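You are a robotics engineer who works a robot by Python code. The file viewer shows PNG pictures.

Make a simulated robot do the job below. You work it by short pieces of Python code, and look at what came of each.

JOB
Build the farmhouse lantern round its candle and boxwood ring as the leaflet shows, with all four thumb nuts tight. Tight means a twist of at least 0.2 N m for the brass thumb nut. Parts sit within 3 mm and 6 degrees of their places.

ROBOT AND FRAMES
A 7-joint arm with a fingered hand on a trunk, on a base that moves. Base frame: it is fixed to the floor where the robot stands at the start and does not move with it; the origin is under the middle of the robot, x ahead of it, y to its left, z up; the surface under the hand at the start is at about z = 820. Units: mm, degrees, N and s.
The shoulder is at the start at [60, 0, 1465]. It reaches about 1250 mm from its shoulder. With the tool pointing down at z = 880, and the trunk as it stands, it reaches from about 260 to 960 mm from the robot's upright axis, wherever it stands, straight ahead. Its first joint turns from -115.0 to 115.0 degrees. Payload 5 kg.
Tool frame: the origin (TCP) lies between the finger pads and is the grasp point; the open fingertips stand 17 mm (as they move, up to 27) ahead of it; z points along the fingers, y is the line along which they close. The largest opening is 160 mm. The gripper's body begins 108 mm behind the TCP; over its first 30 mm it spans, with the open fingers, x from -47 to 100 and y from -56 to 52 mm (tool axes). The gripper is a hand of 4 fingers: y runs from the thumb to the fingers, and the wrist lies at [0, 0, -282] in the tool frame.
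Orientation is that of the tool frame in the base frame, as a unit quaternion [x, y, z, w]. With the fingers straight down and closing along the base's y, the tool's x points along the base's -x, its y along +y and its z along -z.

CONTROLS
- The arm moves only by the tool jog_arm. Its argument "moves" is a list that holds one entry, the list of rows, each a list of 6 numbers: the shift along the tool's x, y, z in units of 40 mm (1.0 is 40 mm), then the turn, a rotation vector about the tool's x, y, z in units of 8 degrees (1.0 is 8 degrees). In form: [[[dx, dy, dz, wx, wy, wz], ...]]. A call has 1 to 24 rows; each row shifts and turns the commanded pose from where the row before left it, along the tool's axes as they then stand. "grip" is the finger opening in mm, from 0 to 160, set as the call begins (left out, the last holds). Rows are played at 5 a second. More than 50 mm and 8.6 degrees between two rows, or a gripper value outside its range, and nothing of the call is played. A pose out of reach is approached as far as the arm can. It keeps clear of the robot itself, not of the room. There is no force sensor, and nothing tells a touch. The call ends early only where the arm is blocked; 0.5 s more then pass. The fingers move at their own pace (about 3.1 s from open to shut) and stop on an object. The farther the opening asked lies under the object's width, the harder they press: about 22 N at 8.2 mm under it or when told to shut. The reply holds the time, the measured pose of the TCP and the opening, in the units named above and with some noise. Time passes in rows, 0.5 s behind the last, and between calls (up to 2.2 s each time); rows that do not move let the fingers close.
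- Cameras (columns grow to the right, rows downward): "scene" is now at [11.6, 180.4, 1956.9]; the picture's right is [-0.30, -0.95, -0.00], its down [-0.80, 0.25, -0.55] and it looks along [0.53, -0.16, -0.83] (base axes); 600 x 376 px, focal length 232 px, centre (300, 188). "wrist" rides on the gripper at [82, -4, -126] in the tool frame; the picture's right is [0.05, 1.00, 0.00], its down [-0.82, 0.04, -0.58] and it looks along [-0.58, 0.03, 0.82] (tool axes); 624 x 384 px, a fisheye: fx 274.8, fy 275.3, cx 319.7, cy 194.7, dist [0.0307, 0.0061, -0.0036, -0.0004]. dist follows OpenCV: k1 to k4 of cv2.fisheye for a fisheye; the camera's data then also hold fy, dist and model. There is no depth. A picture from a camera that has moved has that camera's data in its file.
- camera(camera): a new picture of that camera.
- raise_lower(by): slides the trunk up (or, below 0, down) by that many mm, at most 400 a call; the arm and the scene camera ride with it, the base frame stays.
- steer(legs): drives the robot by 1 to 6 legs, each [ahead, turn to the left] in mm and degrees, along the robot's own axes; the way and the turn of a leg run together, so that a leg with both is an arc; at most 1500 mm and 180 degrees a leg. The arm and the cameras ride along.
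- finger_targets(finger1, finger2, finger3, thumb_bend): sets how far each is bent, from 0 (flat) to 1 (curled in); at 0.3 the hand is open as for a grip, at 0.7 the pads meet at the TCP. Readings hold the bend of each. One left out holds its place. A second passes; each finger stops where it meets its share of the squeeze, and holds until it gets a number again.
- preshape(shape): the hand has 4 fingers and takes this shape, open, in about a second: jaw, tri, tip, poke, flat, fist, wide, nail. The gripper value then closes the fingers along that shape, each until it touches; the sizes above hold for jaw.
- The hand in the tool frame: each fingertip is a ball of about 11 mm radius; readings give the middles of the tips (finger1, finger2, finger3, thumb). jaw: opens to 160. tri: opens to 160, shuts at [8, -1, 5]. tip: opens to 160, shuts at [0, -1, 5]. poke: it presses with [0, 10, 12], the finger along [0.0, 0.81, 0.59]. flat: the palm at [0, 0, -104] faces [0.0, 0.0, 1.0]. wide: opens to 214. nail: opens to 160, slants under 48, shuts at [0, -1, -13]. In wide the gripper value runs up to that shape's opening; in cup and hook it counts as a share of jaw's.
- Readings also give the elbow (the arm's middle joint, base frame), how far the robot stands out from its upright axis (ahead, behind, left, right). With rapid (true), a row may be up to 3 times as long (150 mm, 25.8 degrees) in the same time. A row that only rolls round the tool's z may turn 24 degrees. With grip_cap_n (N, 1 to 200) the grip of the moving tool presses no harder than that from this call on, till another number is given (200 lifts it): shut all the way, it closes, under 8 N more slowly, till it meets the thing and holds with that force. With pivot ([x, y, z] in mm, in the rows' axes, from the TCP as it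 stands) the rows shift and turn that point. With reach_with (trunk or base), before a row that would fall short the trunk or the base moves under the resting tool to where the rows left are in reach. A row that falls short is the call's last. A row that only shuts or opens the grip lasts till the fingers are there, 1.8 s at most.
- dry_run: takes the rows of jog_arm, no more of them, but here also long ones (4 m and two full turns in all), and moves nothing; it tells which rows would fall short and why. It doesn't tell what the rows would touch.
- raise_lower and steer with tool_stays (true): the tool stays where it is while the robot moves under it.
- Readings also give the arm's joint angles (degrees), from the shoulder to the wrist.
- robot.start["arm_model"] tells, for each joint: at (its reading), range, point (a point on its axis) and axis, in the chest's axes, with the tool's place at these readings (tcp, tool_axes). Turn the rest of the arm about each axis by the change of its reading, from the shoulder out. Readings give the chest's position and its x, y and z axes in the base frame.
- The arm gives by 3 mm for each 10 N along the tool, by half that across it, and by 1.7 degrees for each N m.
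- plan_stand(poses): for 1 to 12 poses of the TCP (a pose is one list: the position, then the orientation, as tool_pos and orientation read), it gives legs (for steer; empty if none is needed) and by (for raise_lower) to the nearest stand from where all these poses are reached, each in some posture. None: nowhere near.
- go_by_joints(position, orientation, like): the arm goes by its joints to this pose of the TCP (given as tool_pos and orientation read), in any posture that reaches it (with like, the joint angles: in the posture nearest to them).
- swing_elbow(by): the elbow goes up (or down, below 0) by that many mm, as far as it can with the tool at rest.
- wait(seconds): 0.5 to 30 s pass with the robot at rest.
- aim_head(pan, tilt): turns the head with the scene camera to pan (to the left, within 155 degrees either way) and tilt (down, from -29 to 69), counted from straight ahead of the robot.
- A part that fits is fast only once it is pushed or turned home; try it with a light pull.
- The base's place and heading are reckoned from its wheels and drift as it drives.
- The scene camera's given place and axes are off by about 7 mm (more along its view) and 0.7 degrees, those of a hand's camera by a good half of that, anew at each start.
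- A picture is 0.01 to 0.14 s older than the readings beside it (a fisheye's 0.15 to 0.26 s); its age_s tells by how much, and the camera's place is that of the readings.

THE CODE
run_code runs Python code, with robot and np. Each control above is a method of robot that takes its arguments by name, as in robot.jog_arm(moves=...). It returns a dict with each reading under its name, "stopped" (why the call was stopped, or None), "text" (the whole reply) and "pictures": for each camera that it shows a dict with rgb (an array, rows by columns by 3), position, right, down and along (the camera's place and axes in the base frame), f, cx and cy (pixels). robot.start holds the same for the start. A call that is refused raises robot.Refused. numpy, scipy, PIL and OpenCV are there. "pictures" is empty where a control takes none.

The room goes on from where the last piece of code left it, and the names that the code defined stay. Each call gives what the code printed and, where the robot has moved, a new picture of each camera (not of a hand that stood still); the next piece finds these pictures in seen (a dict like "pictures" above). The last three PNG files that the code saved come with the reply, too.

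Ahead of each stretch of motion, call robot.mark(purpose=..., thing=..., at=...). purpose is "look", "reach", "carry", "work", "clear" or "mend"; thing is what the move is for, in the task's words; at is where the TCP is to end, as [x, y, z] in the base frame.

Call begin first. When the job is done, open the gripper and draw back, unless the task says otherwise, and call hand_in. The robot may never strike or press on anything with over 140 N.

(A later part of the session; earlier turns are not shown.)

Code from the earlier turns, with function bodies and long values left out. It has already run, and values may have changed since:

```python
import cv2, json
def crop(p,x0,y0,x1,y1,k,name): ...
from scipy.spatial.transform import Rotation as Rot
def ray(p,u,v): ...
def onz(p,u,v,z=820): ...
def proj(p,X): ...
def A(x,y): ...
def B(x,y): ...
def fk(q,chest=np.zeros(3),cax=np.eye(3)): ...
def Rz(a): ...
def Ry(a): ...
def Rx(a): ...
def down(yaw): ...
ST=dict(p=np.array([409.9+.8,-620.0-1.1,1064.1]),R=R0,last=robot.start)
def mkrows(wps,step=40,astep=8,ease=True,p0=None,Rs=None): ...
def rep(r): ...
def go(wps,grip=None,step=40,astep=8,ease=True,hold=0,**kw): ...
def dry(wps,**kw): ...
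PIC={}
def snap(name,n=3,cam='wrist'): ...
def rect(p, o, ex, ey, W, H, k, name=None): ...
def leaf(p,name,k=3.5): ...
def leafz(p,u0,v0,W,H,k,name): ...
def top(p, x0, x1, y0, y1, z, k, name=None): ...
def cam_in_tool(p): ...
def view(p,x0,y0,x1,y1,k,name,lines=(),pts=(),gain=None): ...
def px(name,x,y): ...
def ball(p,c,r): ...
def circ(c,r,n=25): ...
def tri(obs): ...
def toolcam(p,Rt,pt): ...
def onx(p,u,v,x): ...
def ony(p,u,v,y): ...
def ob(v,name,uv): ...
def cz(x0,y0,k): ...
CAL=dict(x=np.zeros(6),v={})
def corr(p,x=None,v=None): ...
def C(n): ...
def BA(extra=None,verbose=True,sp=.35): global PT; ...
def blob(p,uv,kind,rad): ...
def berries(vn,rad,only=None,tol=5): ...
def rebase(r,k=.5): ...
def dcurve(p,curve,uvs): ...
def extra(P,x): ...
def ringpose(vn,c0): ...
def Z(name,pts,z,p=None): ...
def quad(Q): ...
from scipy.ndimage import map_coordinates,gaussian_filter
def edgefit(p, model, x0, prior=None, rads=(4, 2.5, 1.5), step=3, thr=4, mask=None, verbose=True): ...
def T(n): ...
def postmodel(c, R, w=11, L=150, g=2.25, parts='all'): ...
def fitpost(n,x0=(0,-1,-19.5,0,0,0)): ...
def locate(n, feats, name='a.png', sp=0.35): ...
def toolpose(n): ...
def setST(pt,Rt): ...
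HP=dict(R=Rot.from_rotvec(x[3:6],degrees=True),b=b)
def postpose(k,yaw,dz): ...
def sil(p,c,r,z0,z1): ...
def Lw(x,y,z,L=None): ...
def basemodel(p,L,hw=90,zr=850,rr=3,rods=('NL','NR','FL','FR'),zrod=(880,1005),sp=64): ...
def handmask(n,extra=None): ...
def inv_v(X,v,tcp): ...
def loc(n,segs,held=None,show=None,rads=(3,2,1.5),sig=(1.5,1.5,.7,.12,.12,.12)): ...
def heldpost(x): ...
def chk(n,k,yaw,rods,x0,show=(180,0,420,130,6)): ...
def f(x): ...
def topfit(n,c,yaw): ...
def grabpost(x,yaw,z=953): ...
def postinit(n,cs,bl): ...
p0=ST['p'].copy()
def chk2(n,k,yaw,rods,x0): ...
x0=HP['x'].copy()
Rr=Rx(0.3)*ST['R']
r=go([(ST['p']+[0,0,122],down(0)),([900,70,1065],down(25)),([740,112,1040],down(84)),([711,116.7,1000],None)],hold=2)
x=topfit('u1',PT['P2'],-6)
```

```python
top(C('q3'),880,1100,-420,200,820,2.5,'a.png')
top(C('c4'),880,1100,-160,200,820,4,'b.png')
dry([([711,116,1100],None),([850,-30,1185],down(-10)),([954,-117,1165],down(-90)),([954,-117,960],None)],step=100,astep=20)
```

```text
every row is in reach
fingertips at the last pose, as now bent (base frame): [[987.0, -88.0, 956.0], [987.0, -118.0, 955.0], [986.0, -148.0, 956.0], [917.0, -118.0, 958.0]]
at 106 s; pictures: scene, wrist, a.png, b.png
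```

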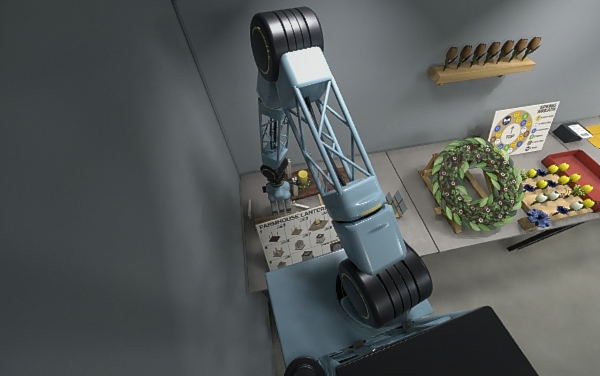

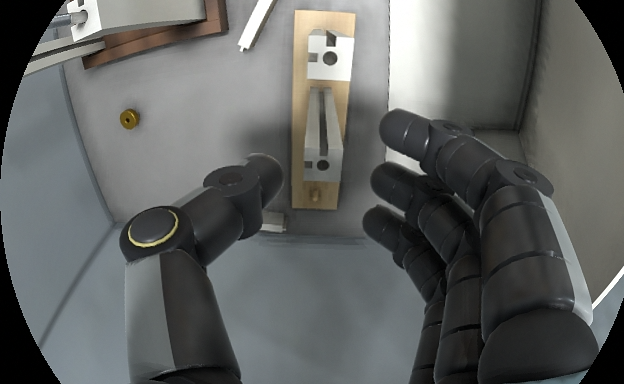

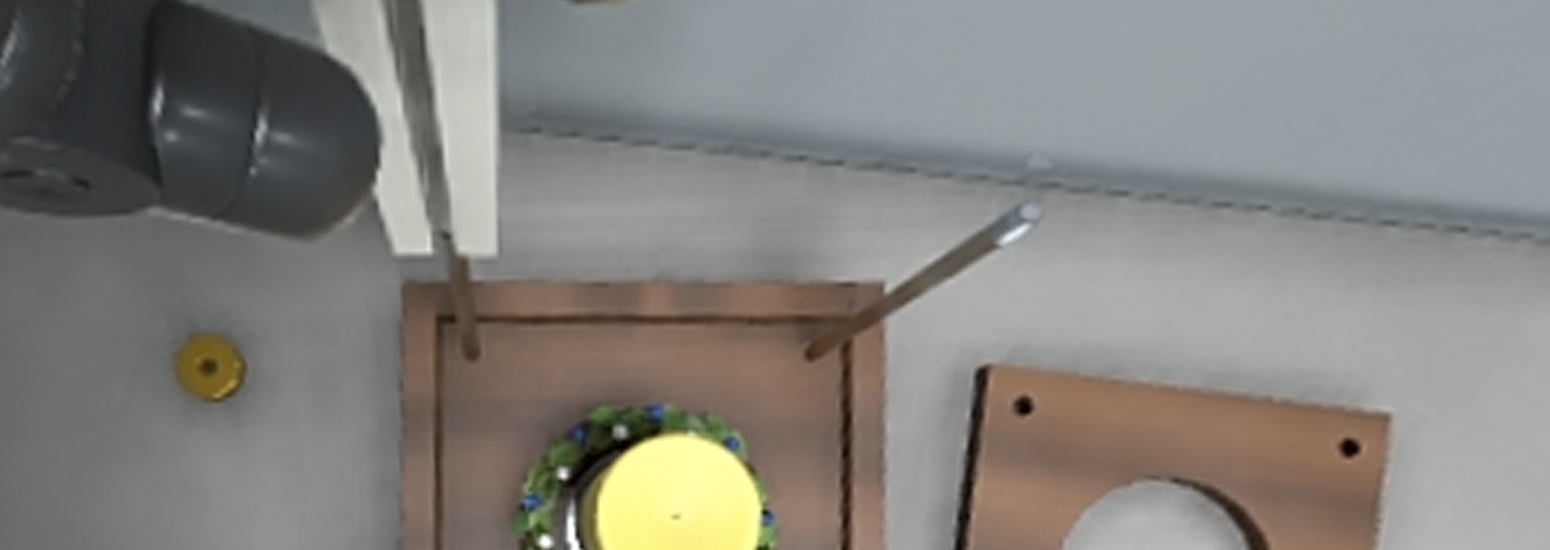

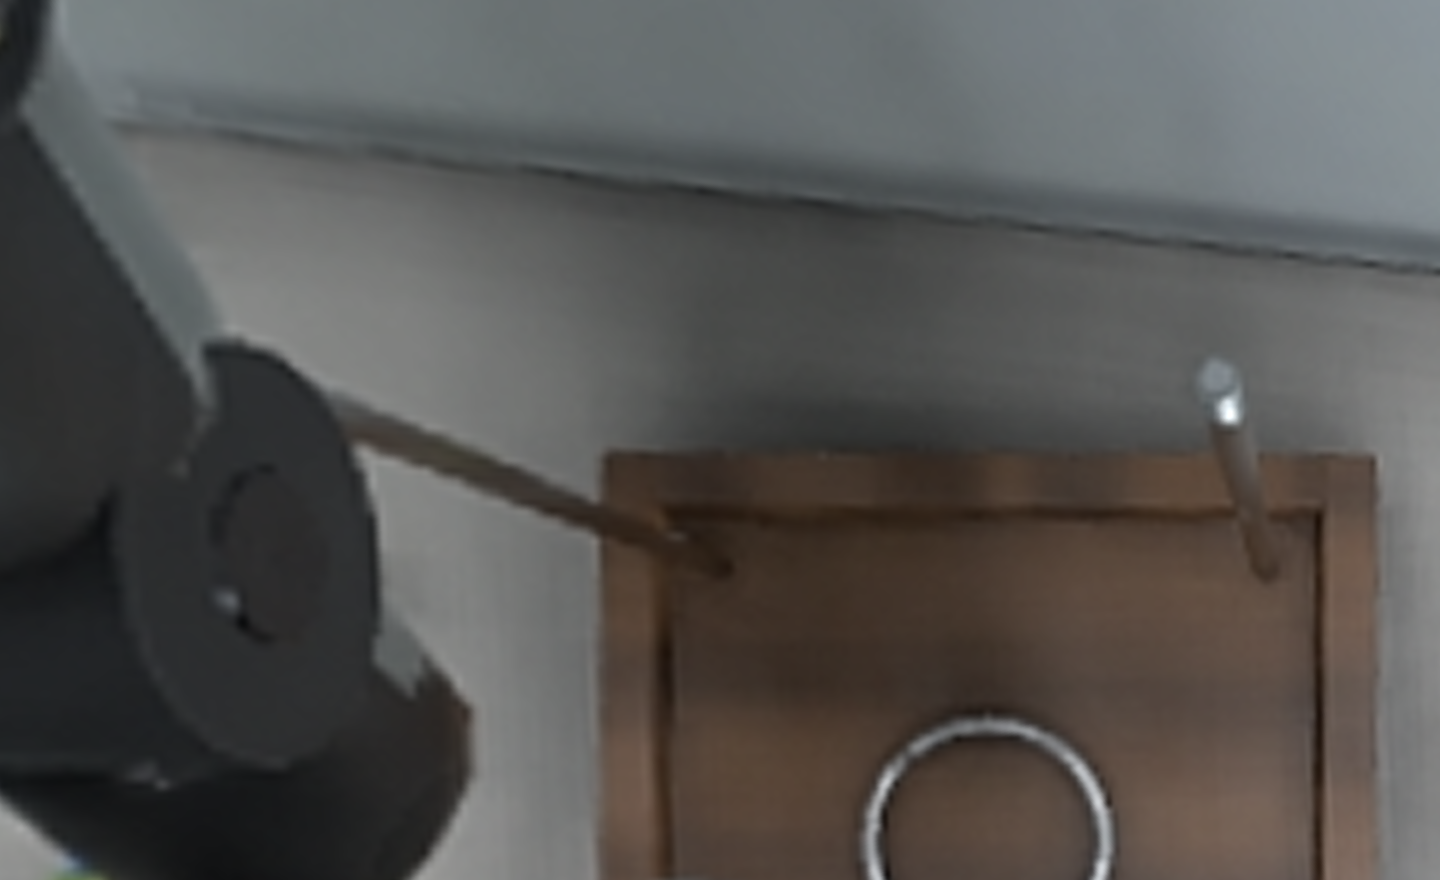

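```python
tp=grabpost(x,84,z=957)
robot.mark(purpose='carry',thing='corner post',at=[954,-117,971])
r=go([(ST['p'],None)],grip=10,hold=7);print(r['fingertips'])
p0=ST['p'].copy()
r=go([(p0+[0,0,70],None)],step=18)
r=go([(p0+[0,0,125],down(75)),([730,90,1170],down(45)),([830,-30,1185],down(-30)),([925,-105,1175],down(-85)),([952,-119,1163],down(-90))],hold=2);rebase(r)
snap('u2',8)
e=chk2('u2','FR',-90,('FR','NR'),(0,0,-23,0,0,0))
```

```text
t 106.8 pos [709.6, 117.7, 955.7] err [-0.9  1.1 -1.3] rot err [ 0.   0.2 -0.2] w 46.0 q [-10.6, 57.6, 2.9, 119.2, -35.5, 4.1, -126.2] stop None
t 109.4 pos [709.4, 117.9, 955.9] err [-0.7  0.7 -0.5] rot err [ 0.1  0.2 -0.1] w 14.0 q [-10.5, 57.6, 2.9, 119.2, -35.5, 4.1, -126.2] stop None
[[30.2, 13.7, 4.3], [0.4, 21.3, 7.3], [-29.5, 11.8, 3.4], [0.1, -18.8, 3.9]]
t 110.9 pos [708.8, 118.2, 1026.8] err [-1.3  1.   0.5] rot err [ 0.   0.1 -0.1] w 14.0 q [-7.7, 49.4, 6.3, 122.8, -30.8, 9.3, -131.5] stop None
t 117.2 pos [951.5, -119.3, 1165.4] err [-0.5 -0.3  2.4] rot err [-0.2 -0.   0.2] w 13.0 q [-5.9, 51.7, -22.7, 88.0, 24.8, 45.4, -26.8] stop None
fit [-0.48, 1.83, -21.17, 2.26, 0.24, 1.04] sd [0.27, 0.09, 0.34, 0.09, 0.11, 0.38] n 61 med 0.18
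bottom in tool [  0.2  -4.1 128.7]
fit [-0.27, -0.58, 1.74, 0.04, -0.21, 0.02] sd [0.42, 0.42, 0.49, 0.08, 0.09, 0.08] n 120 med 0.13
[ 952.4 -121.2 1167.3] bottom-rod [-5.3 -4.4 17.2] tilt [-0.1  2.1 -0.7]
at 117 s; pictures: scene, wrist, a.png, b.png
```

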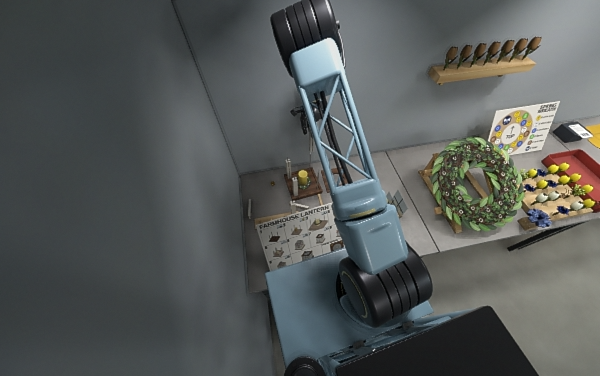

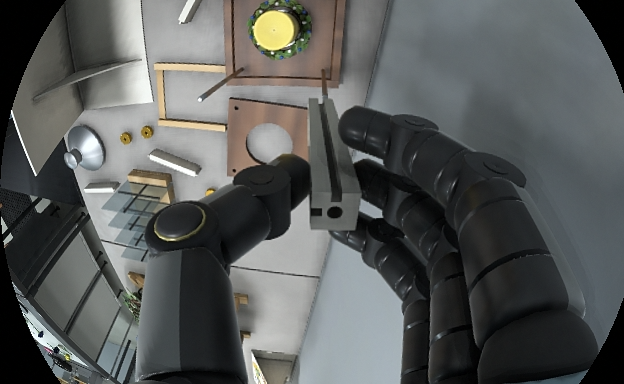

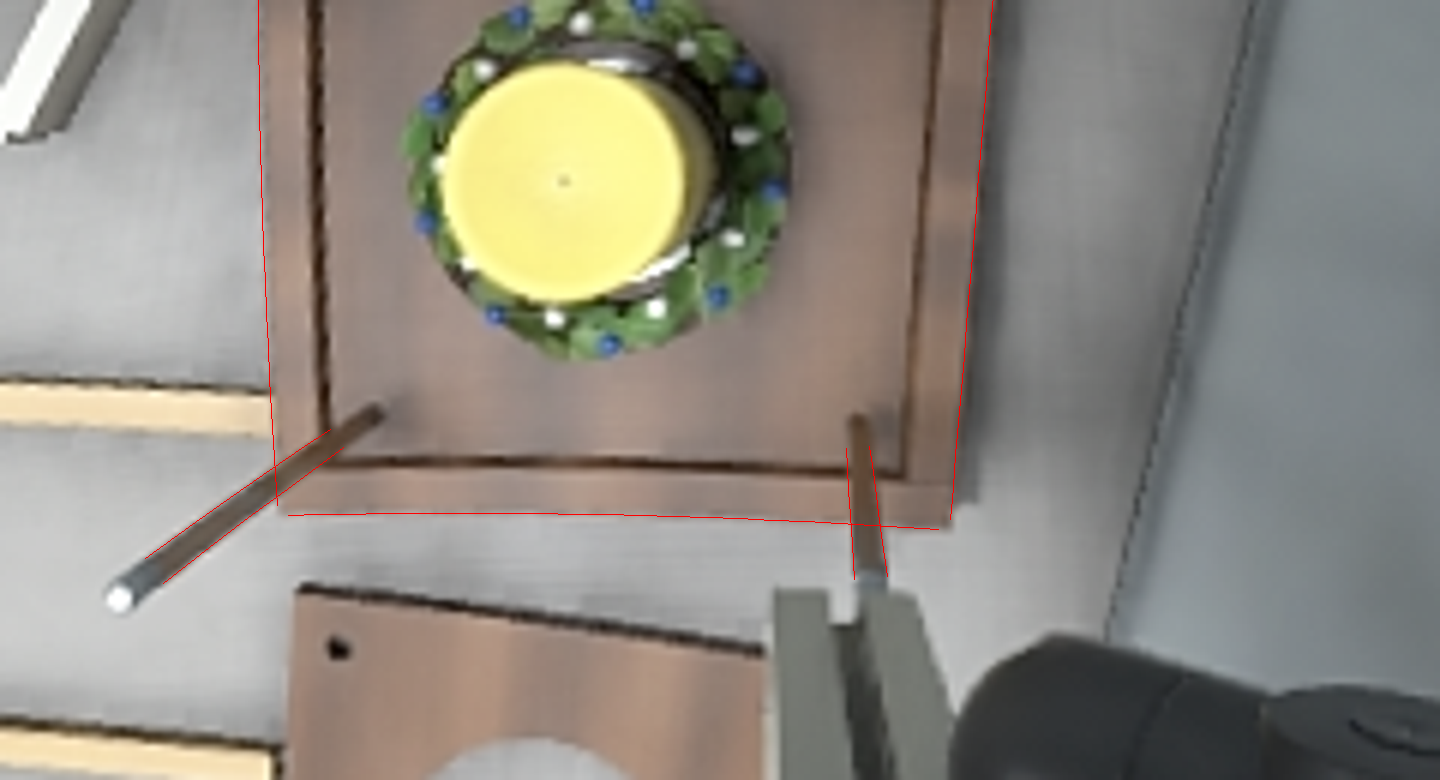

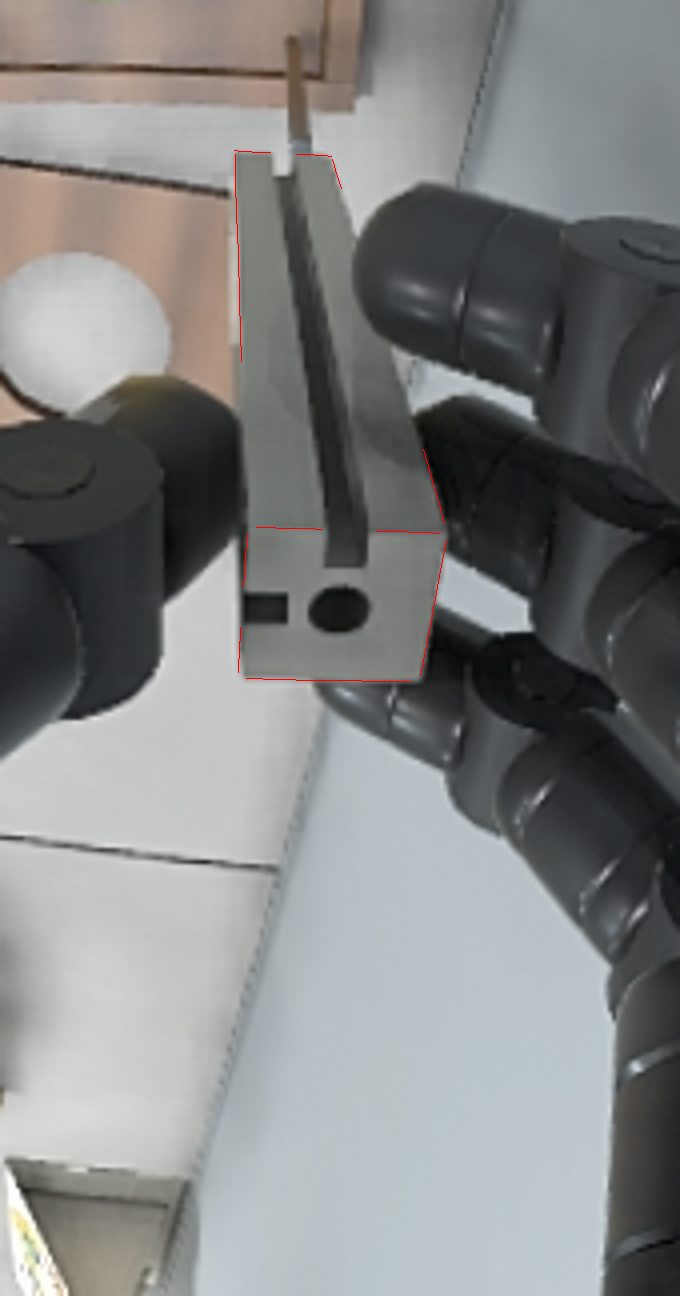

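```python
x0=HP['x'].copy()
r=go([postpose('FR',-90,3)],step=8,hold=2)
e=chk2('u3','FR',-90,('FR','NR'),x0)
```

```text
t 118.2 pos [953.4, -115.3, 1151.3] err [ 0.4  1.7 -1.8] rot err [ 0.2 -0.  -0.2] w 13.0 q [-5.3, 51.6, -21.1, 89.9, 26.1, 41.0, -28.5] stop None
fit [-0.67, 1.92, -20.92, 2.39, 0.28, 1.13] sd [0.23, 0.08, 0.29, 0.08, 0.09, 0.34] n 65 med 0.12
bottom in tool [  0.1  -4.3 128.9]
fit [1.3, -1.71, 1.79, 0.03, -0.25, 0.04] sd [0.55, 0.43, 0.46, 0.08, 0.11, 0.08] n 121 med 0.11
[ 954.5 -116.3 1153.1] bottom-rod [1.7 0.8 2.8] tilt [ 0.2 -0.1 -0.3]
at 118 s; pictures: scene, wrist, a.png, b.png
```

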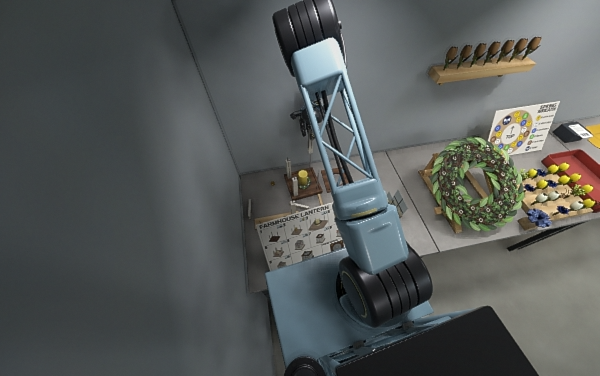

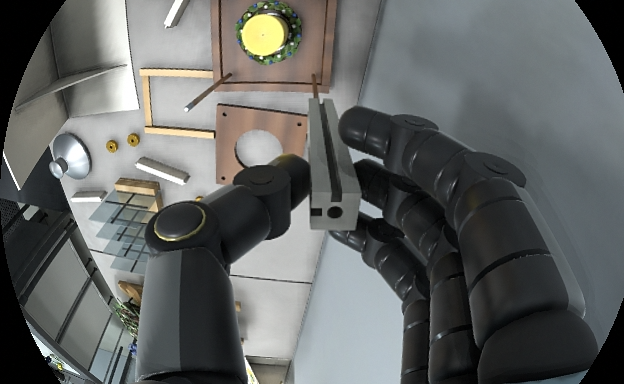

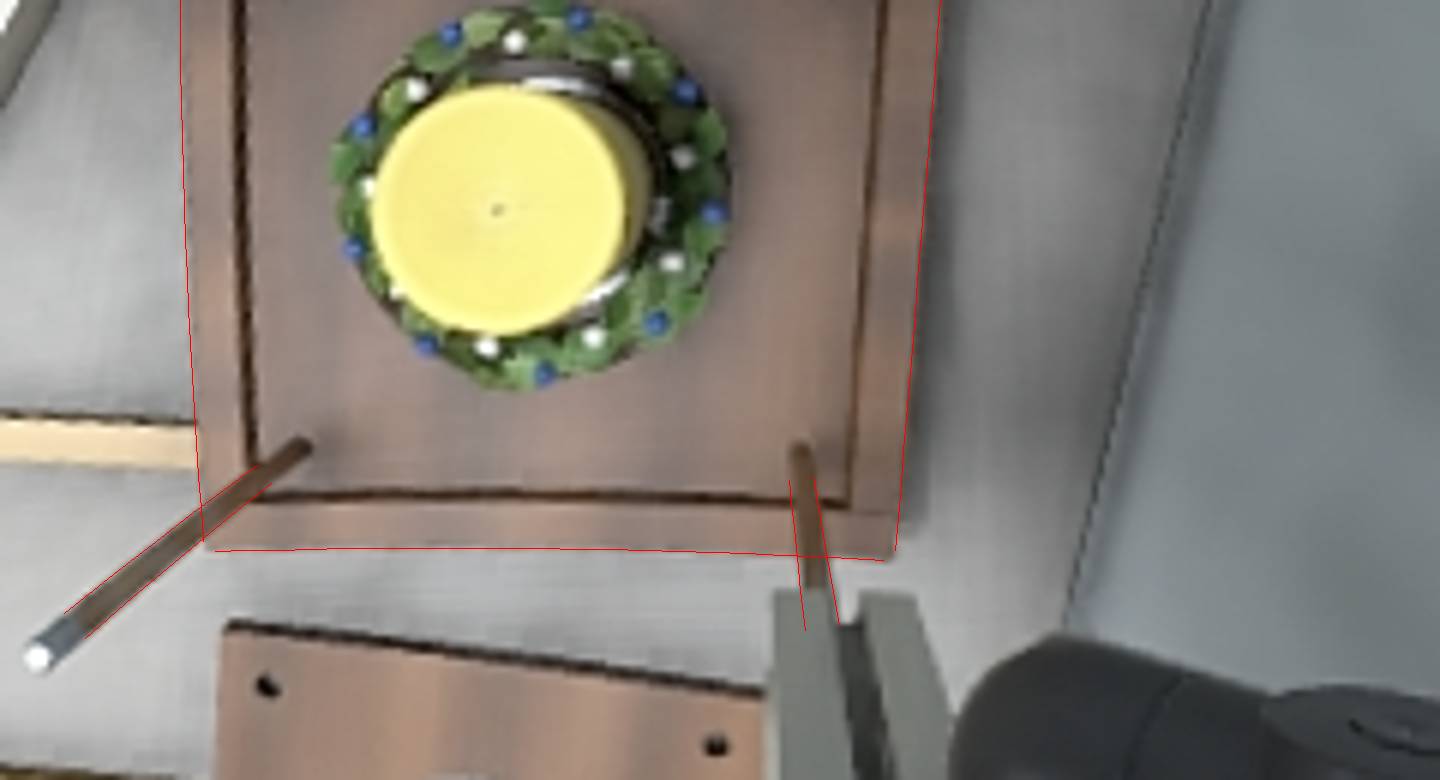

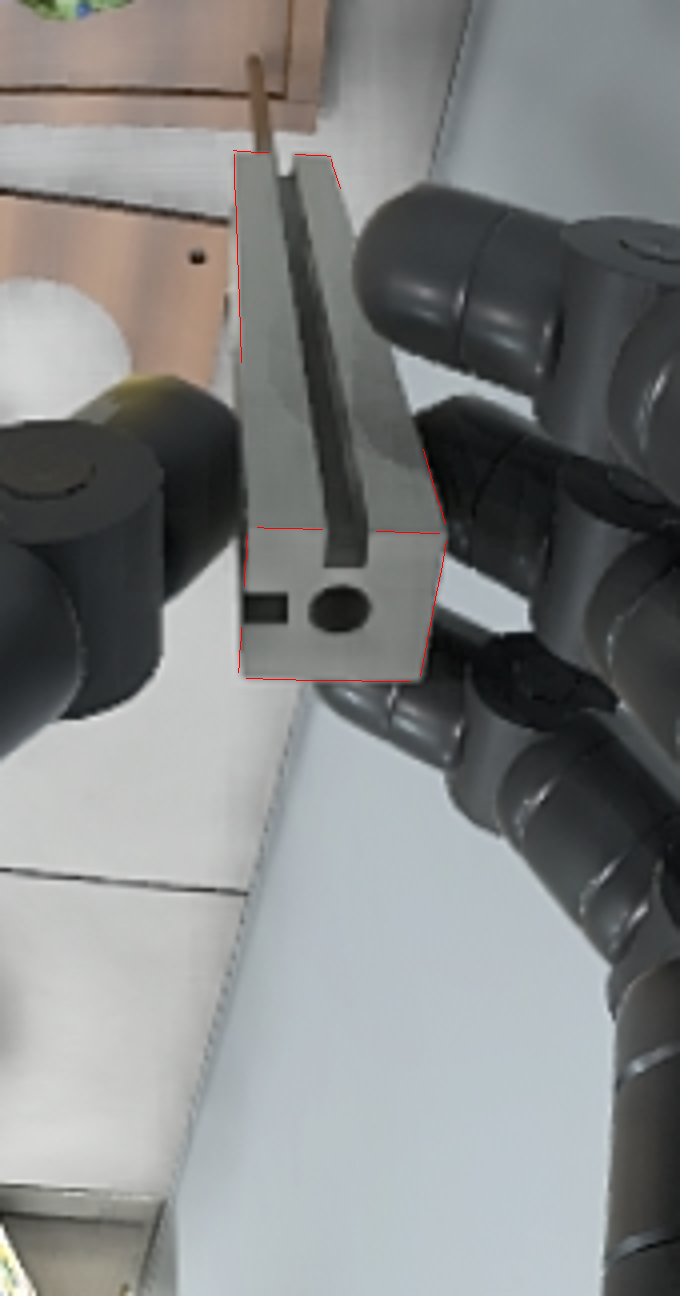

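```python
def enter(tag,k,yaw,rods,e):
    i=0
    def look():
        nonlocal i;i+=1;z0=HP['x'][2];e=chk2(tag+str(i),k,yaw,rods,HP['x']);return e,z0-HP['x'][2]
    for t in range(3):
        if np.hypot(*e[:2])<.65:break
        go([(ST['p']+[-e[0]*.85,-e[1]*.85,min(0,2-e[2])],None)],hold=2);e,sl=look()
    else: return e
    go([(ST['p']+[-e[0],-e[1],-2],None),(ST['p']+[-e[0],-e[1],-10-e[2]],None)],step=4,hold=1);e,sl=look()
    if sl>2:print('SLIP at tip');return e
    for t in range(3):
        go([(ST['p']+[-e[0],-e[1],1 if sl>2 else -1],None),(ST['p']+[-e[0],-e[1],-20-e[2]],None)],step=3,hold=1);e,sl=look()
        if e[2]<-16.5:print('PAST');return e
    return e
e=enter('ua','FR',-90,('FR','NR'),e)
```

```text
t 118.8 pos [951.8, -116.1, 1150.8] err [-1.2  1.  -1.5] rot err [0.1 0.2 0. ] w 13.0 q [-5.2, 51.7, -21.1, 90.1, 26.1, 40.8, -28.7] stop None
fit [-0.67, 1.92, -20.9, 2.4, 0.24, 1.21] sd [0.23, 0.08, 0.29, 0.07, 0.1, 0.34] n 64 med 0.13
bottom in tool [  0.   -4.4 129. ]
fit [0.3, -0.44, 1.48, 0.01, -0.18, 0.02] sd [0.51, 0.41, 0.45, 0.08, 0.11, 0.08] n 120 med 0.11
[ 953.1 -116.9 1151.9] bottom-rod [0.3 0.3 1.6] tilt [ 0.2 -0.1 -0.3]
t 120.2 pos [949.3, -116.0, 1138.1] err [-3.5  1.3 -2.2] rot err [0.  0.2 0. ] w 13.0 q [-4.9, 52.4, -20.6, 90.3, 26.3, 39.9, -28.9] stop None
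fit [-0.63, 1.72, -20.83, 2.13, 0.36, 0.82] sd [0.27, 0.09, 0.35, 0.08, 0.29, 0.36] n 62 med 0.16
bottom in tool [  0.4  -3.9 129.1]
fit [0.25, -1.41, 0.66, 0.04, -0.12, -0.02] sd [0.5, 0.41, 0.4, 0.08, 0.1, 0.08] n 116 med 0.11
[ 951.5 -116.8 1140.1] bottom-rod [ -0.8   0.8 -10.3] tilt [ 0.3 -0.3 -0. ]
t 121.4 pos [950.4, -116.2, 1126.9] err [-2.   1.4 -3.5] rot err [0.  0.2 0.1] w 13.0 q [-4.6, 53.2, -20.2, 90.0, 26.5, 39.2, -29.1] stop None
fit [-0.0, 1.63, -21.74, 2.29, 1.14, 0.92] sd [0.25, 0.08, 0.32, 0.09, 0.09, 0.37] n 66 med 0.19
bottom in tool [  3.   -4.3 128.1]
fit [-2.78, 7.31, -1.47, -2.06, -0.93, 0.23] sd [2.45, 1.98, 0.73, 0.39, 0.48, 0.16] n 81 med 0.19
[ 946.6 -109.1 1126.8] bottom-rod [ -4.8   6.6 -22.7] tilt [-1.  -0.8  0.2]
PAST
at 121 s; pictures: scene, wrist, a.png, b.png
```

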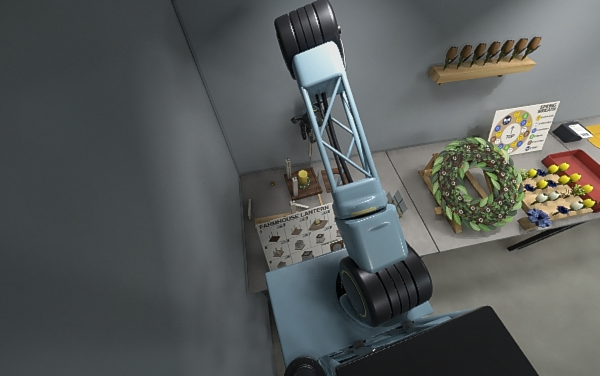

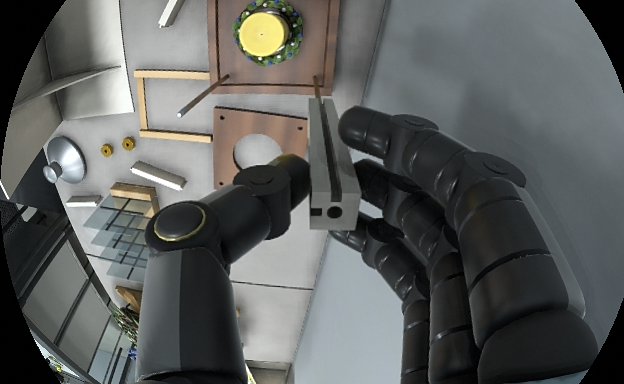

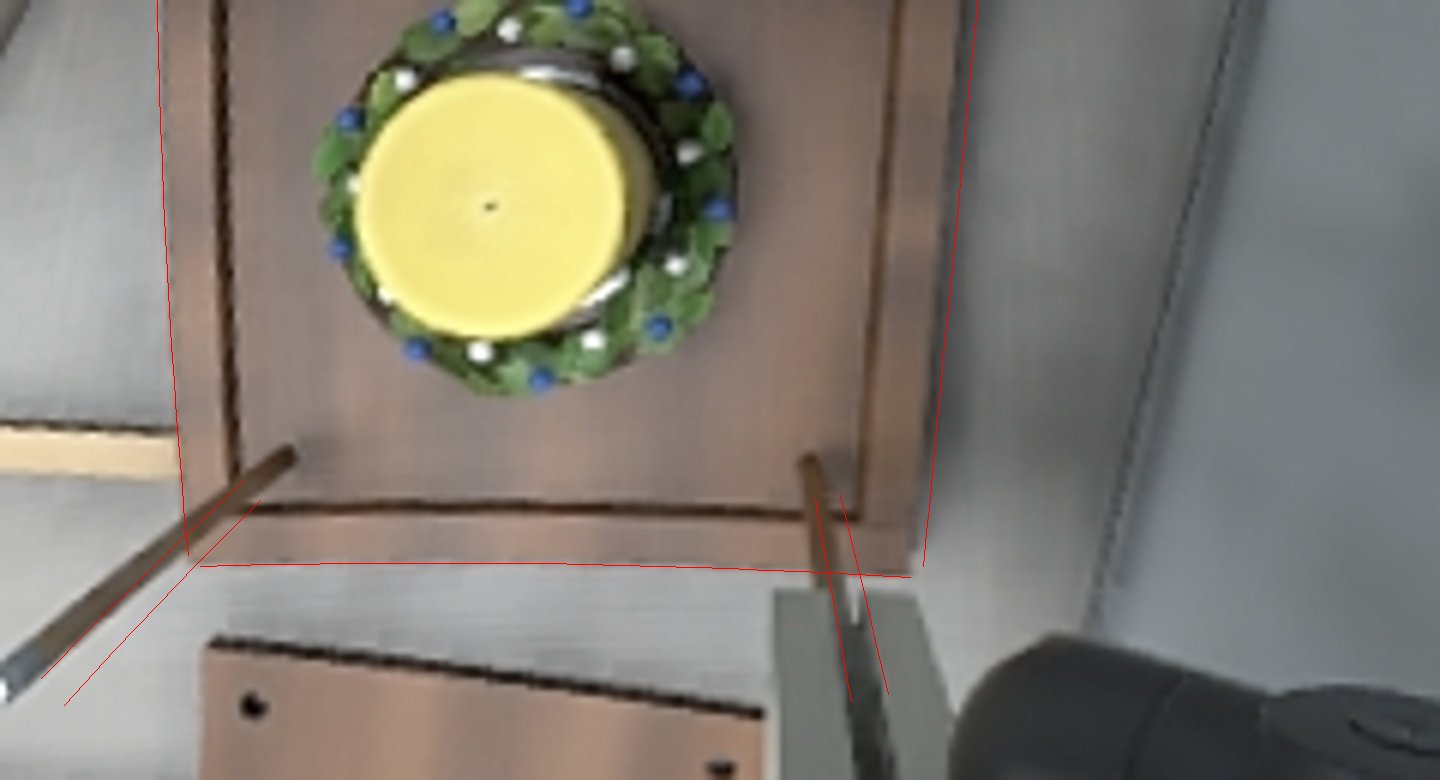

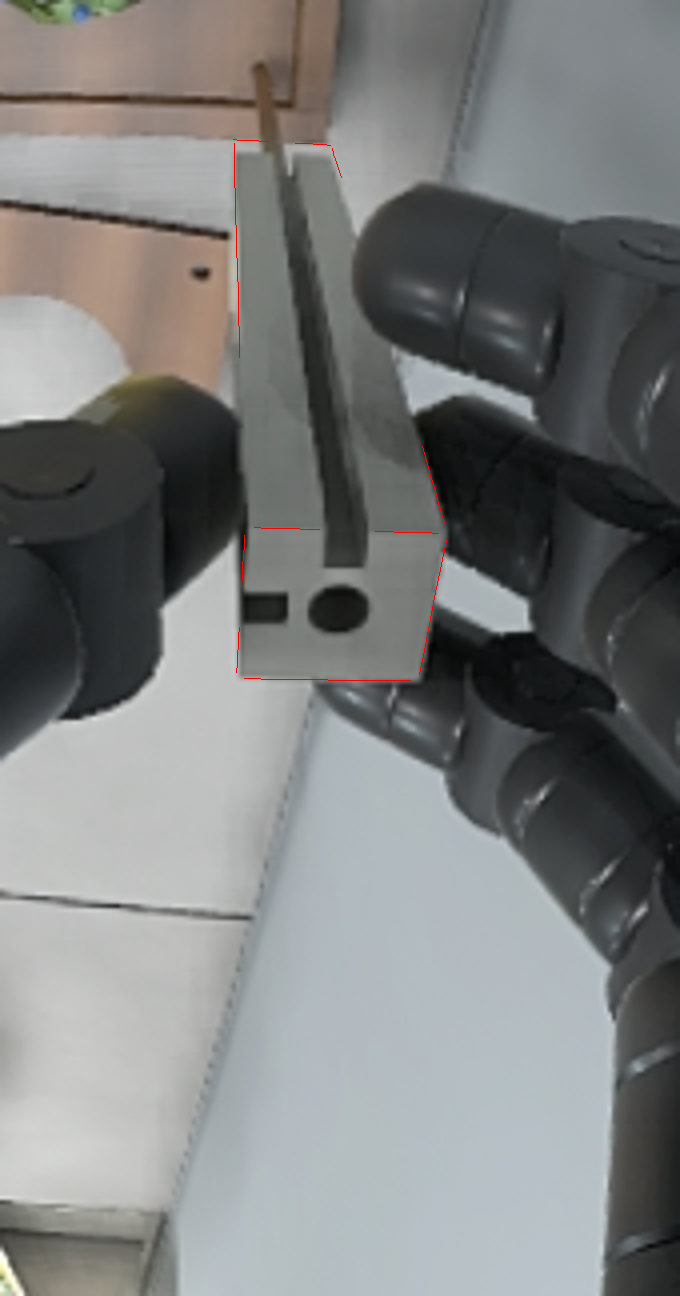

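```python
def edgescore(p,segs,mask):
    G=cv2.GaussianBlur(p['rgb'].astype(np.float32),(0,0),.8);gx=cv2.Sobel(G,-1,1,0)/8;gy=cv2.Sobel(G,-1,0,1)/8
    A_=np.array([s[0] for s in segs]);B_=np.array([s[1] for s in segs]);X=[];D=[]
    for a,b_ in zip(A_,B_):
        n=max(1,int(np.linalg.norm(np.diff(proj(p,[a,b_]),axis=0))/3));t=((np.arange(n)+.5)/n)[:,None];X.append(a+(b_-a)*t);D.append(np.repeat([(b_-a)*1e-3],n,0))
    X=np.vstack(X);D=np.vstack(D);u=proj(p,X);d=proj(p,X+D)-u;d/=np.linalg.norm(d,axis=1)[:,None]
    ok=(u[:,0]>6)&(u[:,0]<617)&(u[:,1]>6)&(u[:,1]<377);ok[ok]&=~mask[u[ok,1].astype(int),u[ok,0].astype(int)]
    X=X[ok];d=d[ok]
    def sc(dx):
        u=proj(p,X+dx);g=np.array([-d[:,1]*map_coordinates(gx[...,c],[u[:,1],u[:,0]],order=1)+d[:,0]*map_coordinates(gy[...,c],[u[:,1],u[:,0]],order=1) for c in range(3)])
        return np.minimum(np.sqrt((g**2).mean(0)),15).mean()
    return sc
def loc(n,segs,held=None,show=None,rads=(2,1.5),sig=(1.5,1.5,1.,.12,.12,.12),rng=4):
    p=corr(PIC[n]);tcp=PIC[n]['cp'];S=segs(p);mask=handmask(n,held)
    sc=edgescore(p,S,mask);g=np.arange(-rng,rng+.1,.8)
    best=max(((sc(-np.array([a,b_,c])),a,b_,c) for a in g for b_ in g for c in(-1.5,0,1.5)))
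    A_=np.array([s[0] for s in S]);B_=np.array([s[1] for s in S]);pol=[s[2] if len(s)>2 else 0 for s in S]
    v,L=edgefit(p,lambda v:list(zip(inv_v(A_,v,tcp),inv_v(B_,v,tcp),pol)),np.r_[best[1:],0,0,0],prior=lambda v:v/np.array(sig)*1.5,mask=mask,rads=rads)
    CAL['v'][n]=v
    if show:view(C(n),*show,'a.png',lines=[s[:2] for s in S],gain=.9)
    return toolpose(n)
def fitpost(n,x0=(0,-1,-19.5,0,0,0)):
    q=T(n)
    x,L=edgefit(q,lambda x:postmodel(x[:3],Rot.from_rotvec(x[3:6],degrees=True)),x0,prior=lambda x:np.array([(x[2]-x0[2])/1.]),rads=(3,2,1.5))
    Rp=Rot.from_rotvec(x[3:6],degrees=True);b=x[:3]+Rp.apply([0,0,150]);print('bottom in tool',b)
    return x,b
e=chk2('ua4','FR',-90,('FR','NR'),np.array([-0.67,1.9,-20.9,2.3,0.25,1.1]))
```

```text
fit [-0.7, 1.86, -20.84, 2.37, 0.28, 1.33] sd [0.23, 0.08, 0.29, 0.08, 0.1, 0.34] n 64 med 0.17
bottom in tool [  0.1  -4.3 129. ]
fit [3.47, -1.96, 3.25, -0.01, -0.23, -0.03] sd [0.53, 0.33, 0.41, 0.07, 0.11, 0.07] n 120 med 0.12
[ 952.8 -118.3 1131.6] bottom-rod [ -0.1  -1.  -18.8] tilt [ 0.2 -0.1 -0.5]
at 121 s; pictures: a.png, b.png
```

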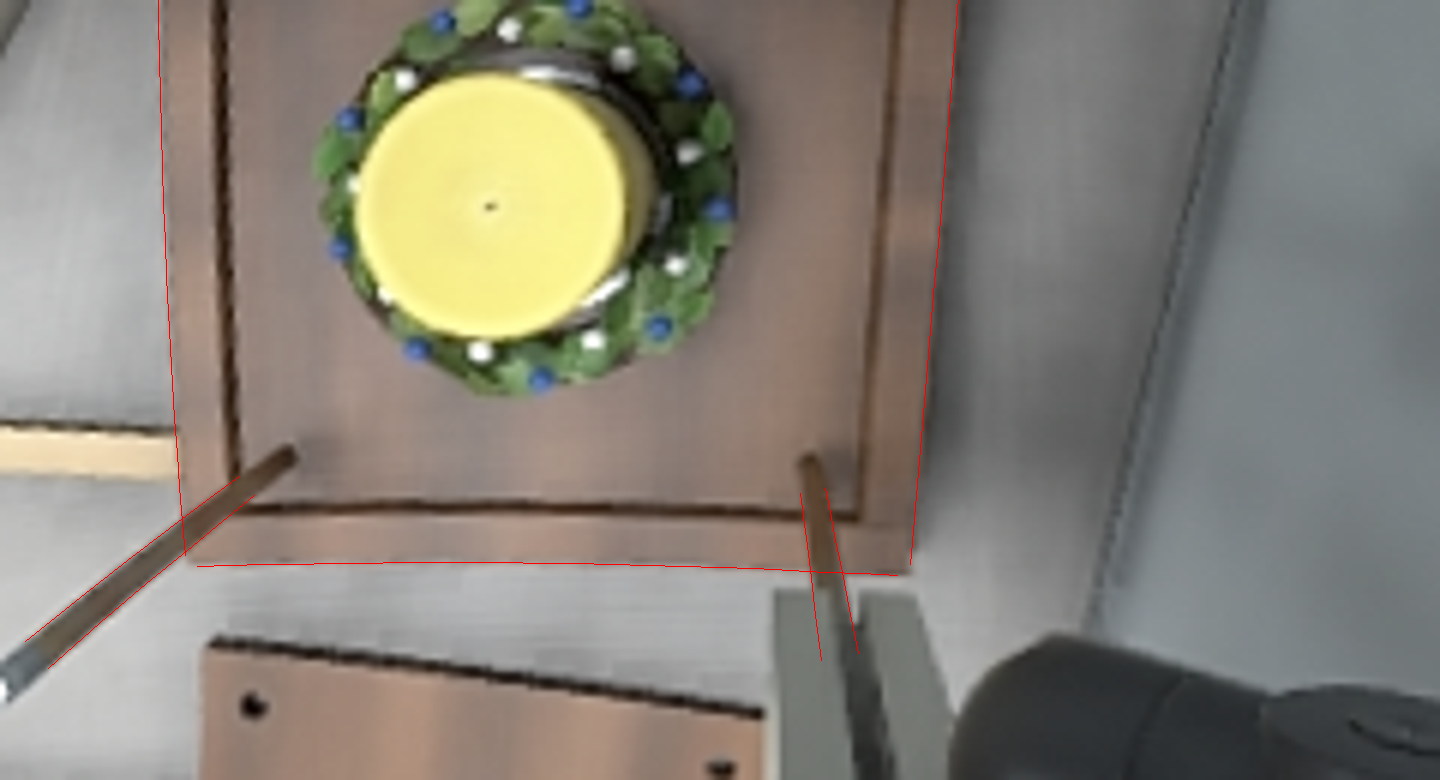

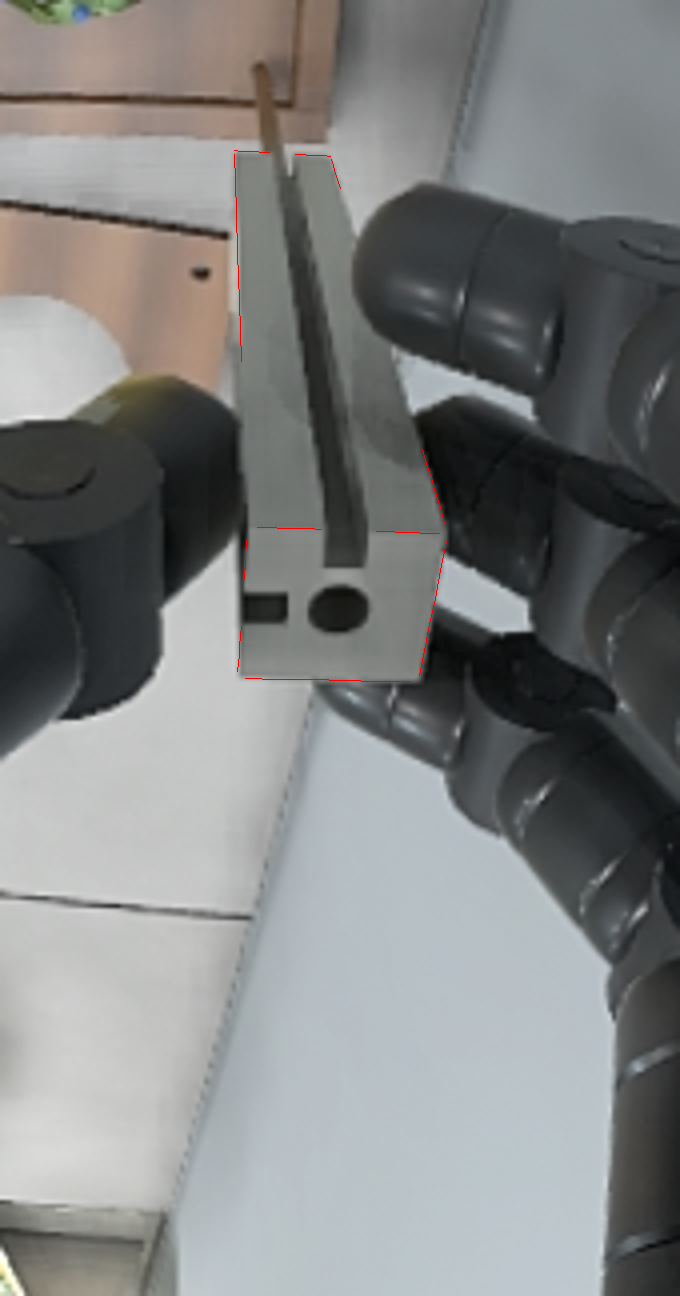

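```python
x0=HP['x'].copy()
r=go([postpose('FR',-90,-30),postpose('FR',-90,-177.3)],step=18,hold=1)
e=chk2('u5','FR',-90,('NR',),x0)
```

```text
t 124.1 pos [951.4, -115.8, 972.0] err [-1.6  1.  -1.1] rot err [-0.2  0.3 -0.2] w 13.0 q [-1.9, 66.9, -16.1, 84.7, 29.6, 30.4, -31.3] stop None
fit [-1.3, 2.05, -21.03, 2.55, 0.9, 0.84] sd [0.26, 0.08, 0.34, 0.09, 0.12, 0.38] n 61 med 0.25
bottom in tool [  1.1  -4.6 128.8]
fit [0.28, -0.18, -0.37, -0.02, -0.05, 0.11] sd [0.43, 0.33, 0.67, 0.06, 0.08, 0.07] n 169 med 0.09
[ 951.9 -117.   972.7] bottom-rod [  -1.7    0.1 -177.4] tilt [0.3 0.3 0.6]
at 124 s; pictures: scene, wrist, a.png, b.png
```

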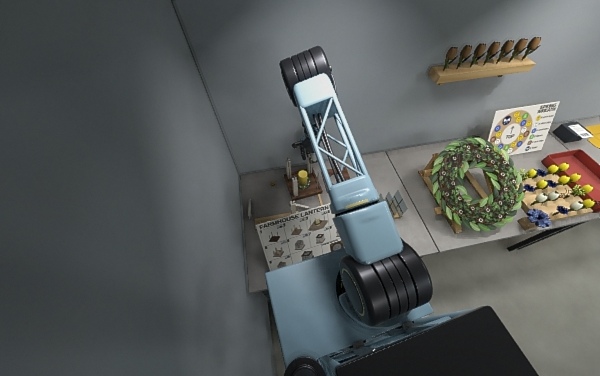

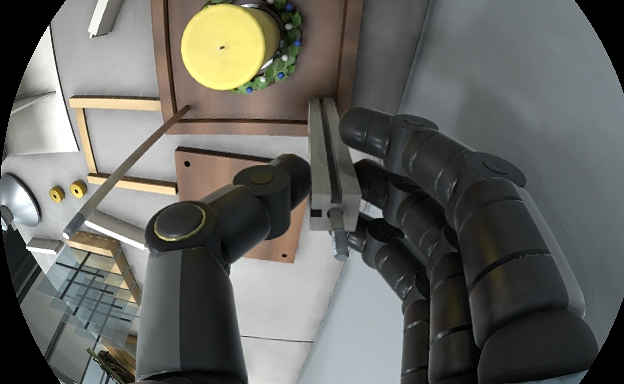

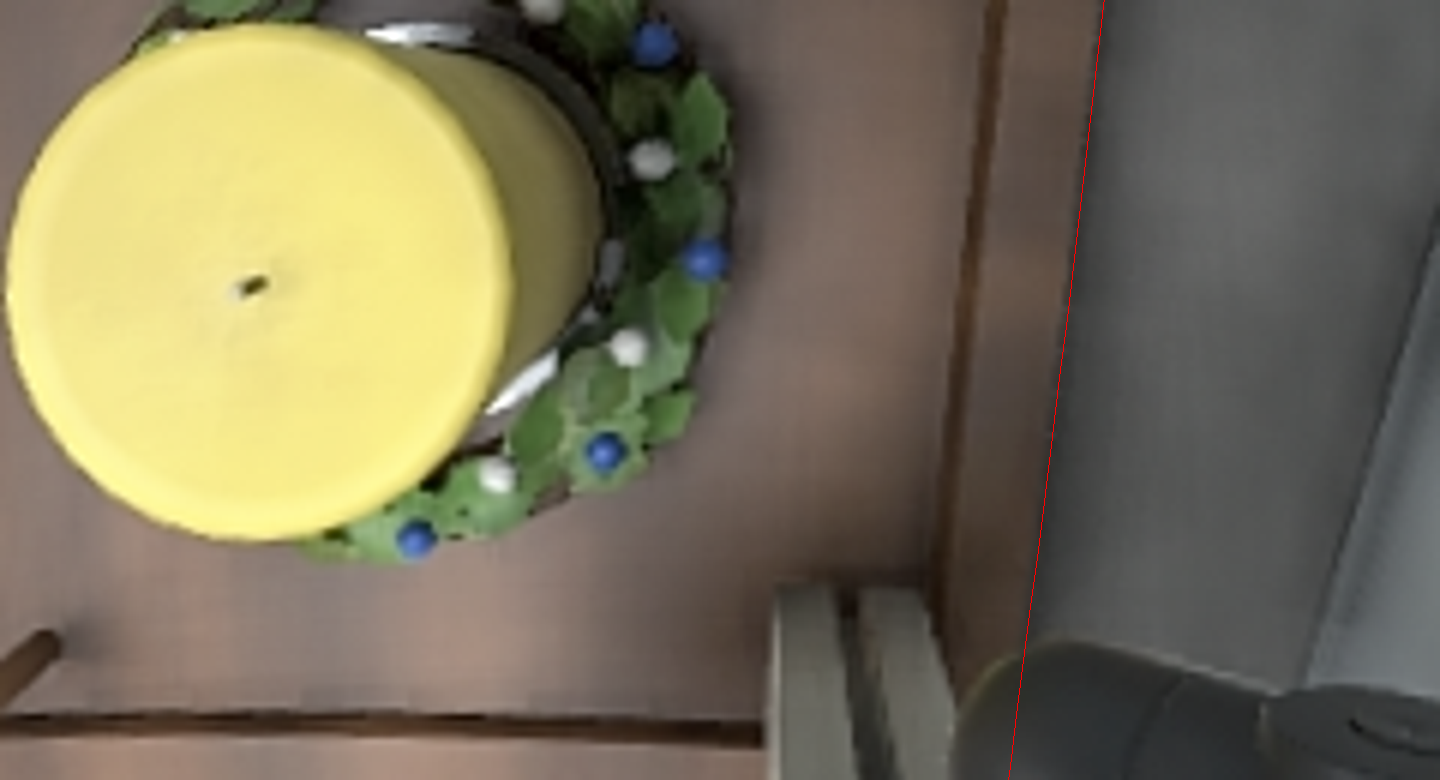

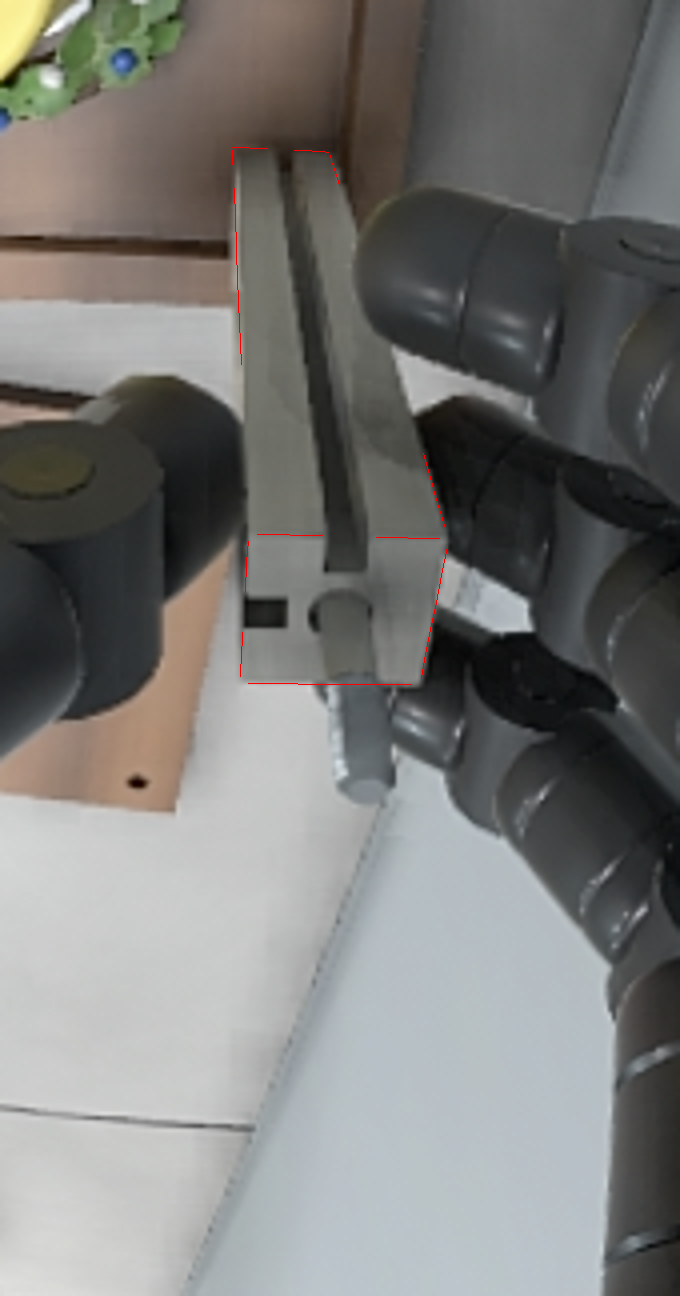

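```python
def rebase(r,k=.3):
    ST['p']=ST['p']+k*(np.array(r['tool_pos'])-ST['p'])
    ST['R']=Rot.from_rotvec(k*(Rot.from_quat(r['orientation'])*ST['R'].inv()).as_rotvec())*ST['R']
robot.mark(purpose='clear',thing='corner post',at=[950,-117,1050])
r=go([(ST['p'],None)],grip=34,hold=1)
snap('u6',4)
r=go([(ST['p']+[0,0,78],None)])
robot.mark(purpose='reach',thing='corner post',at=[707,57,957])
r=go([([900,-85,1065],down(-92)),([740,40,1050],down(-96)),([706.3,57,1000],None)],grip=46,hold=2);rebase(r)
snap('v1',6);x=topfit('v1',PT['P1'],-6)
```

```text
t 125.7 pos [950.4, -115.2, 972.5] err [-1.5  1.8 -0.2] rot err [ 0.2  0.2 -0.3] w 33.4 q [-1.9, 67.0, -16.0, 84.7, 29.6, 30.4, -31.3] stop None
t 126.6 pos [953.3, -115.7, 1050.8] err [1.4 1.3 0.1] rot err [ 0.2  0.2 -0.3] w 33.3 q [-3.1, 59.9, -17.7, 87.9, 27.5, 34.3, -29.9] stop None
t 129.3 pos [705.1, 60.2, 998.5] err [-1.2  3.2 -1.5] rot err [ 0.2 -0.1 -0.3] w 45.5 q [-10.1, 52.5, -3.6, 123.5, 38.6, 5.0, -24.4] stop None
fit [703.39, 58.68, -6.04] sd [0.05, 0.07, 0.42] n 51 med 0.14
at 129 s; pictures: scene, wrist, a.png
```

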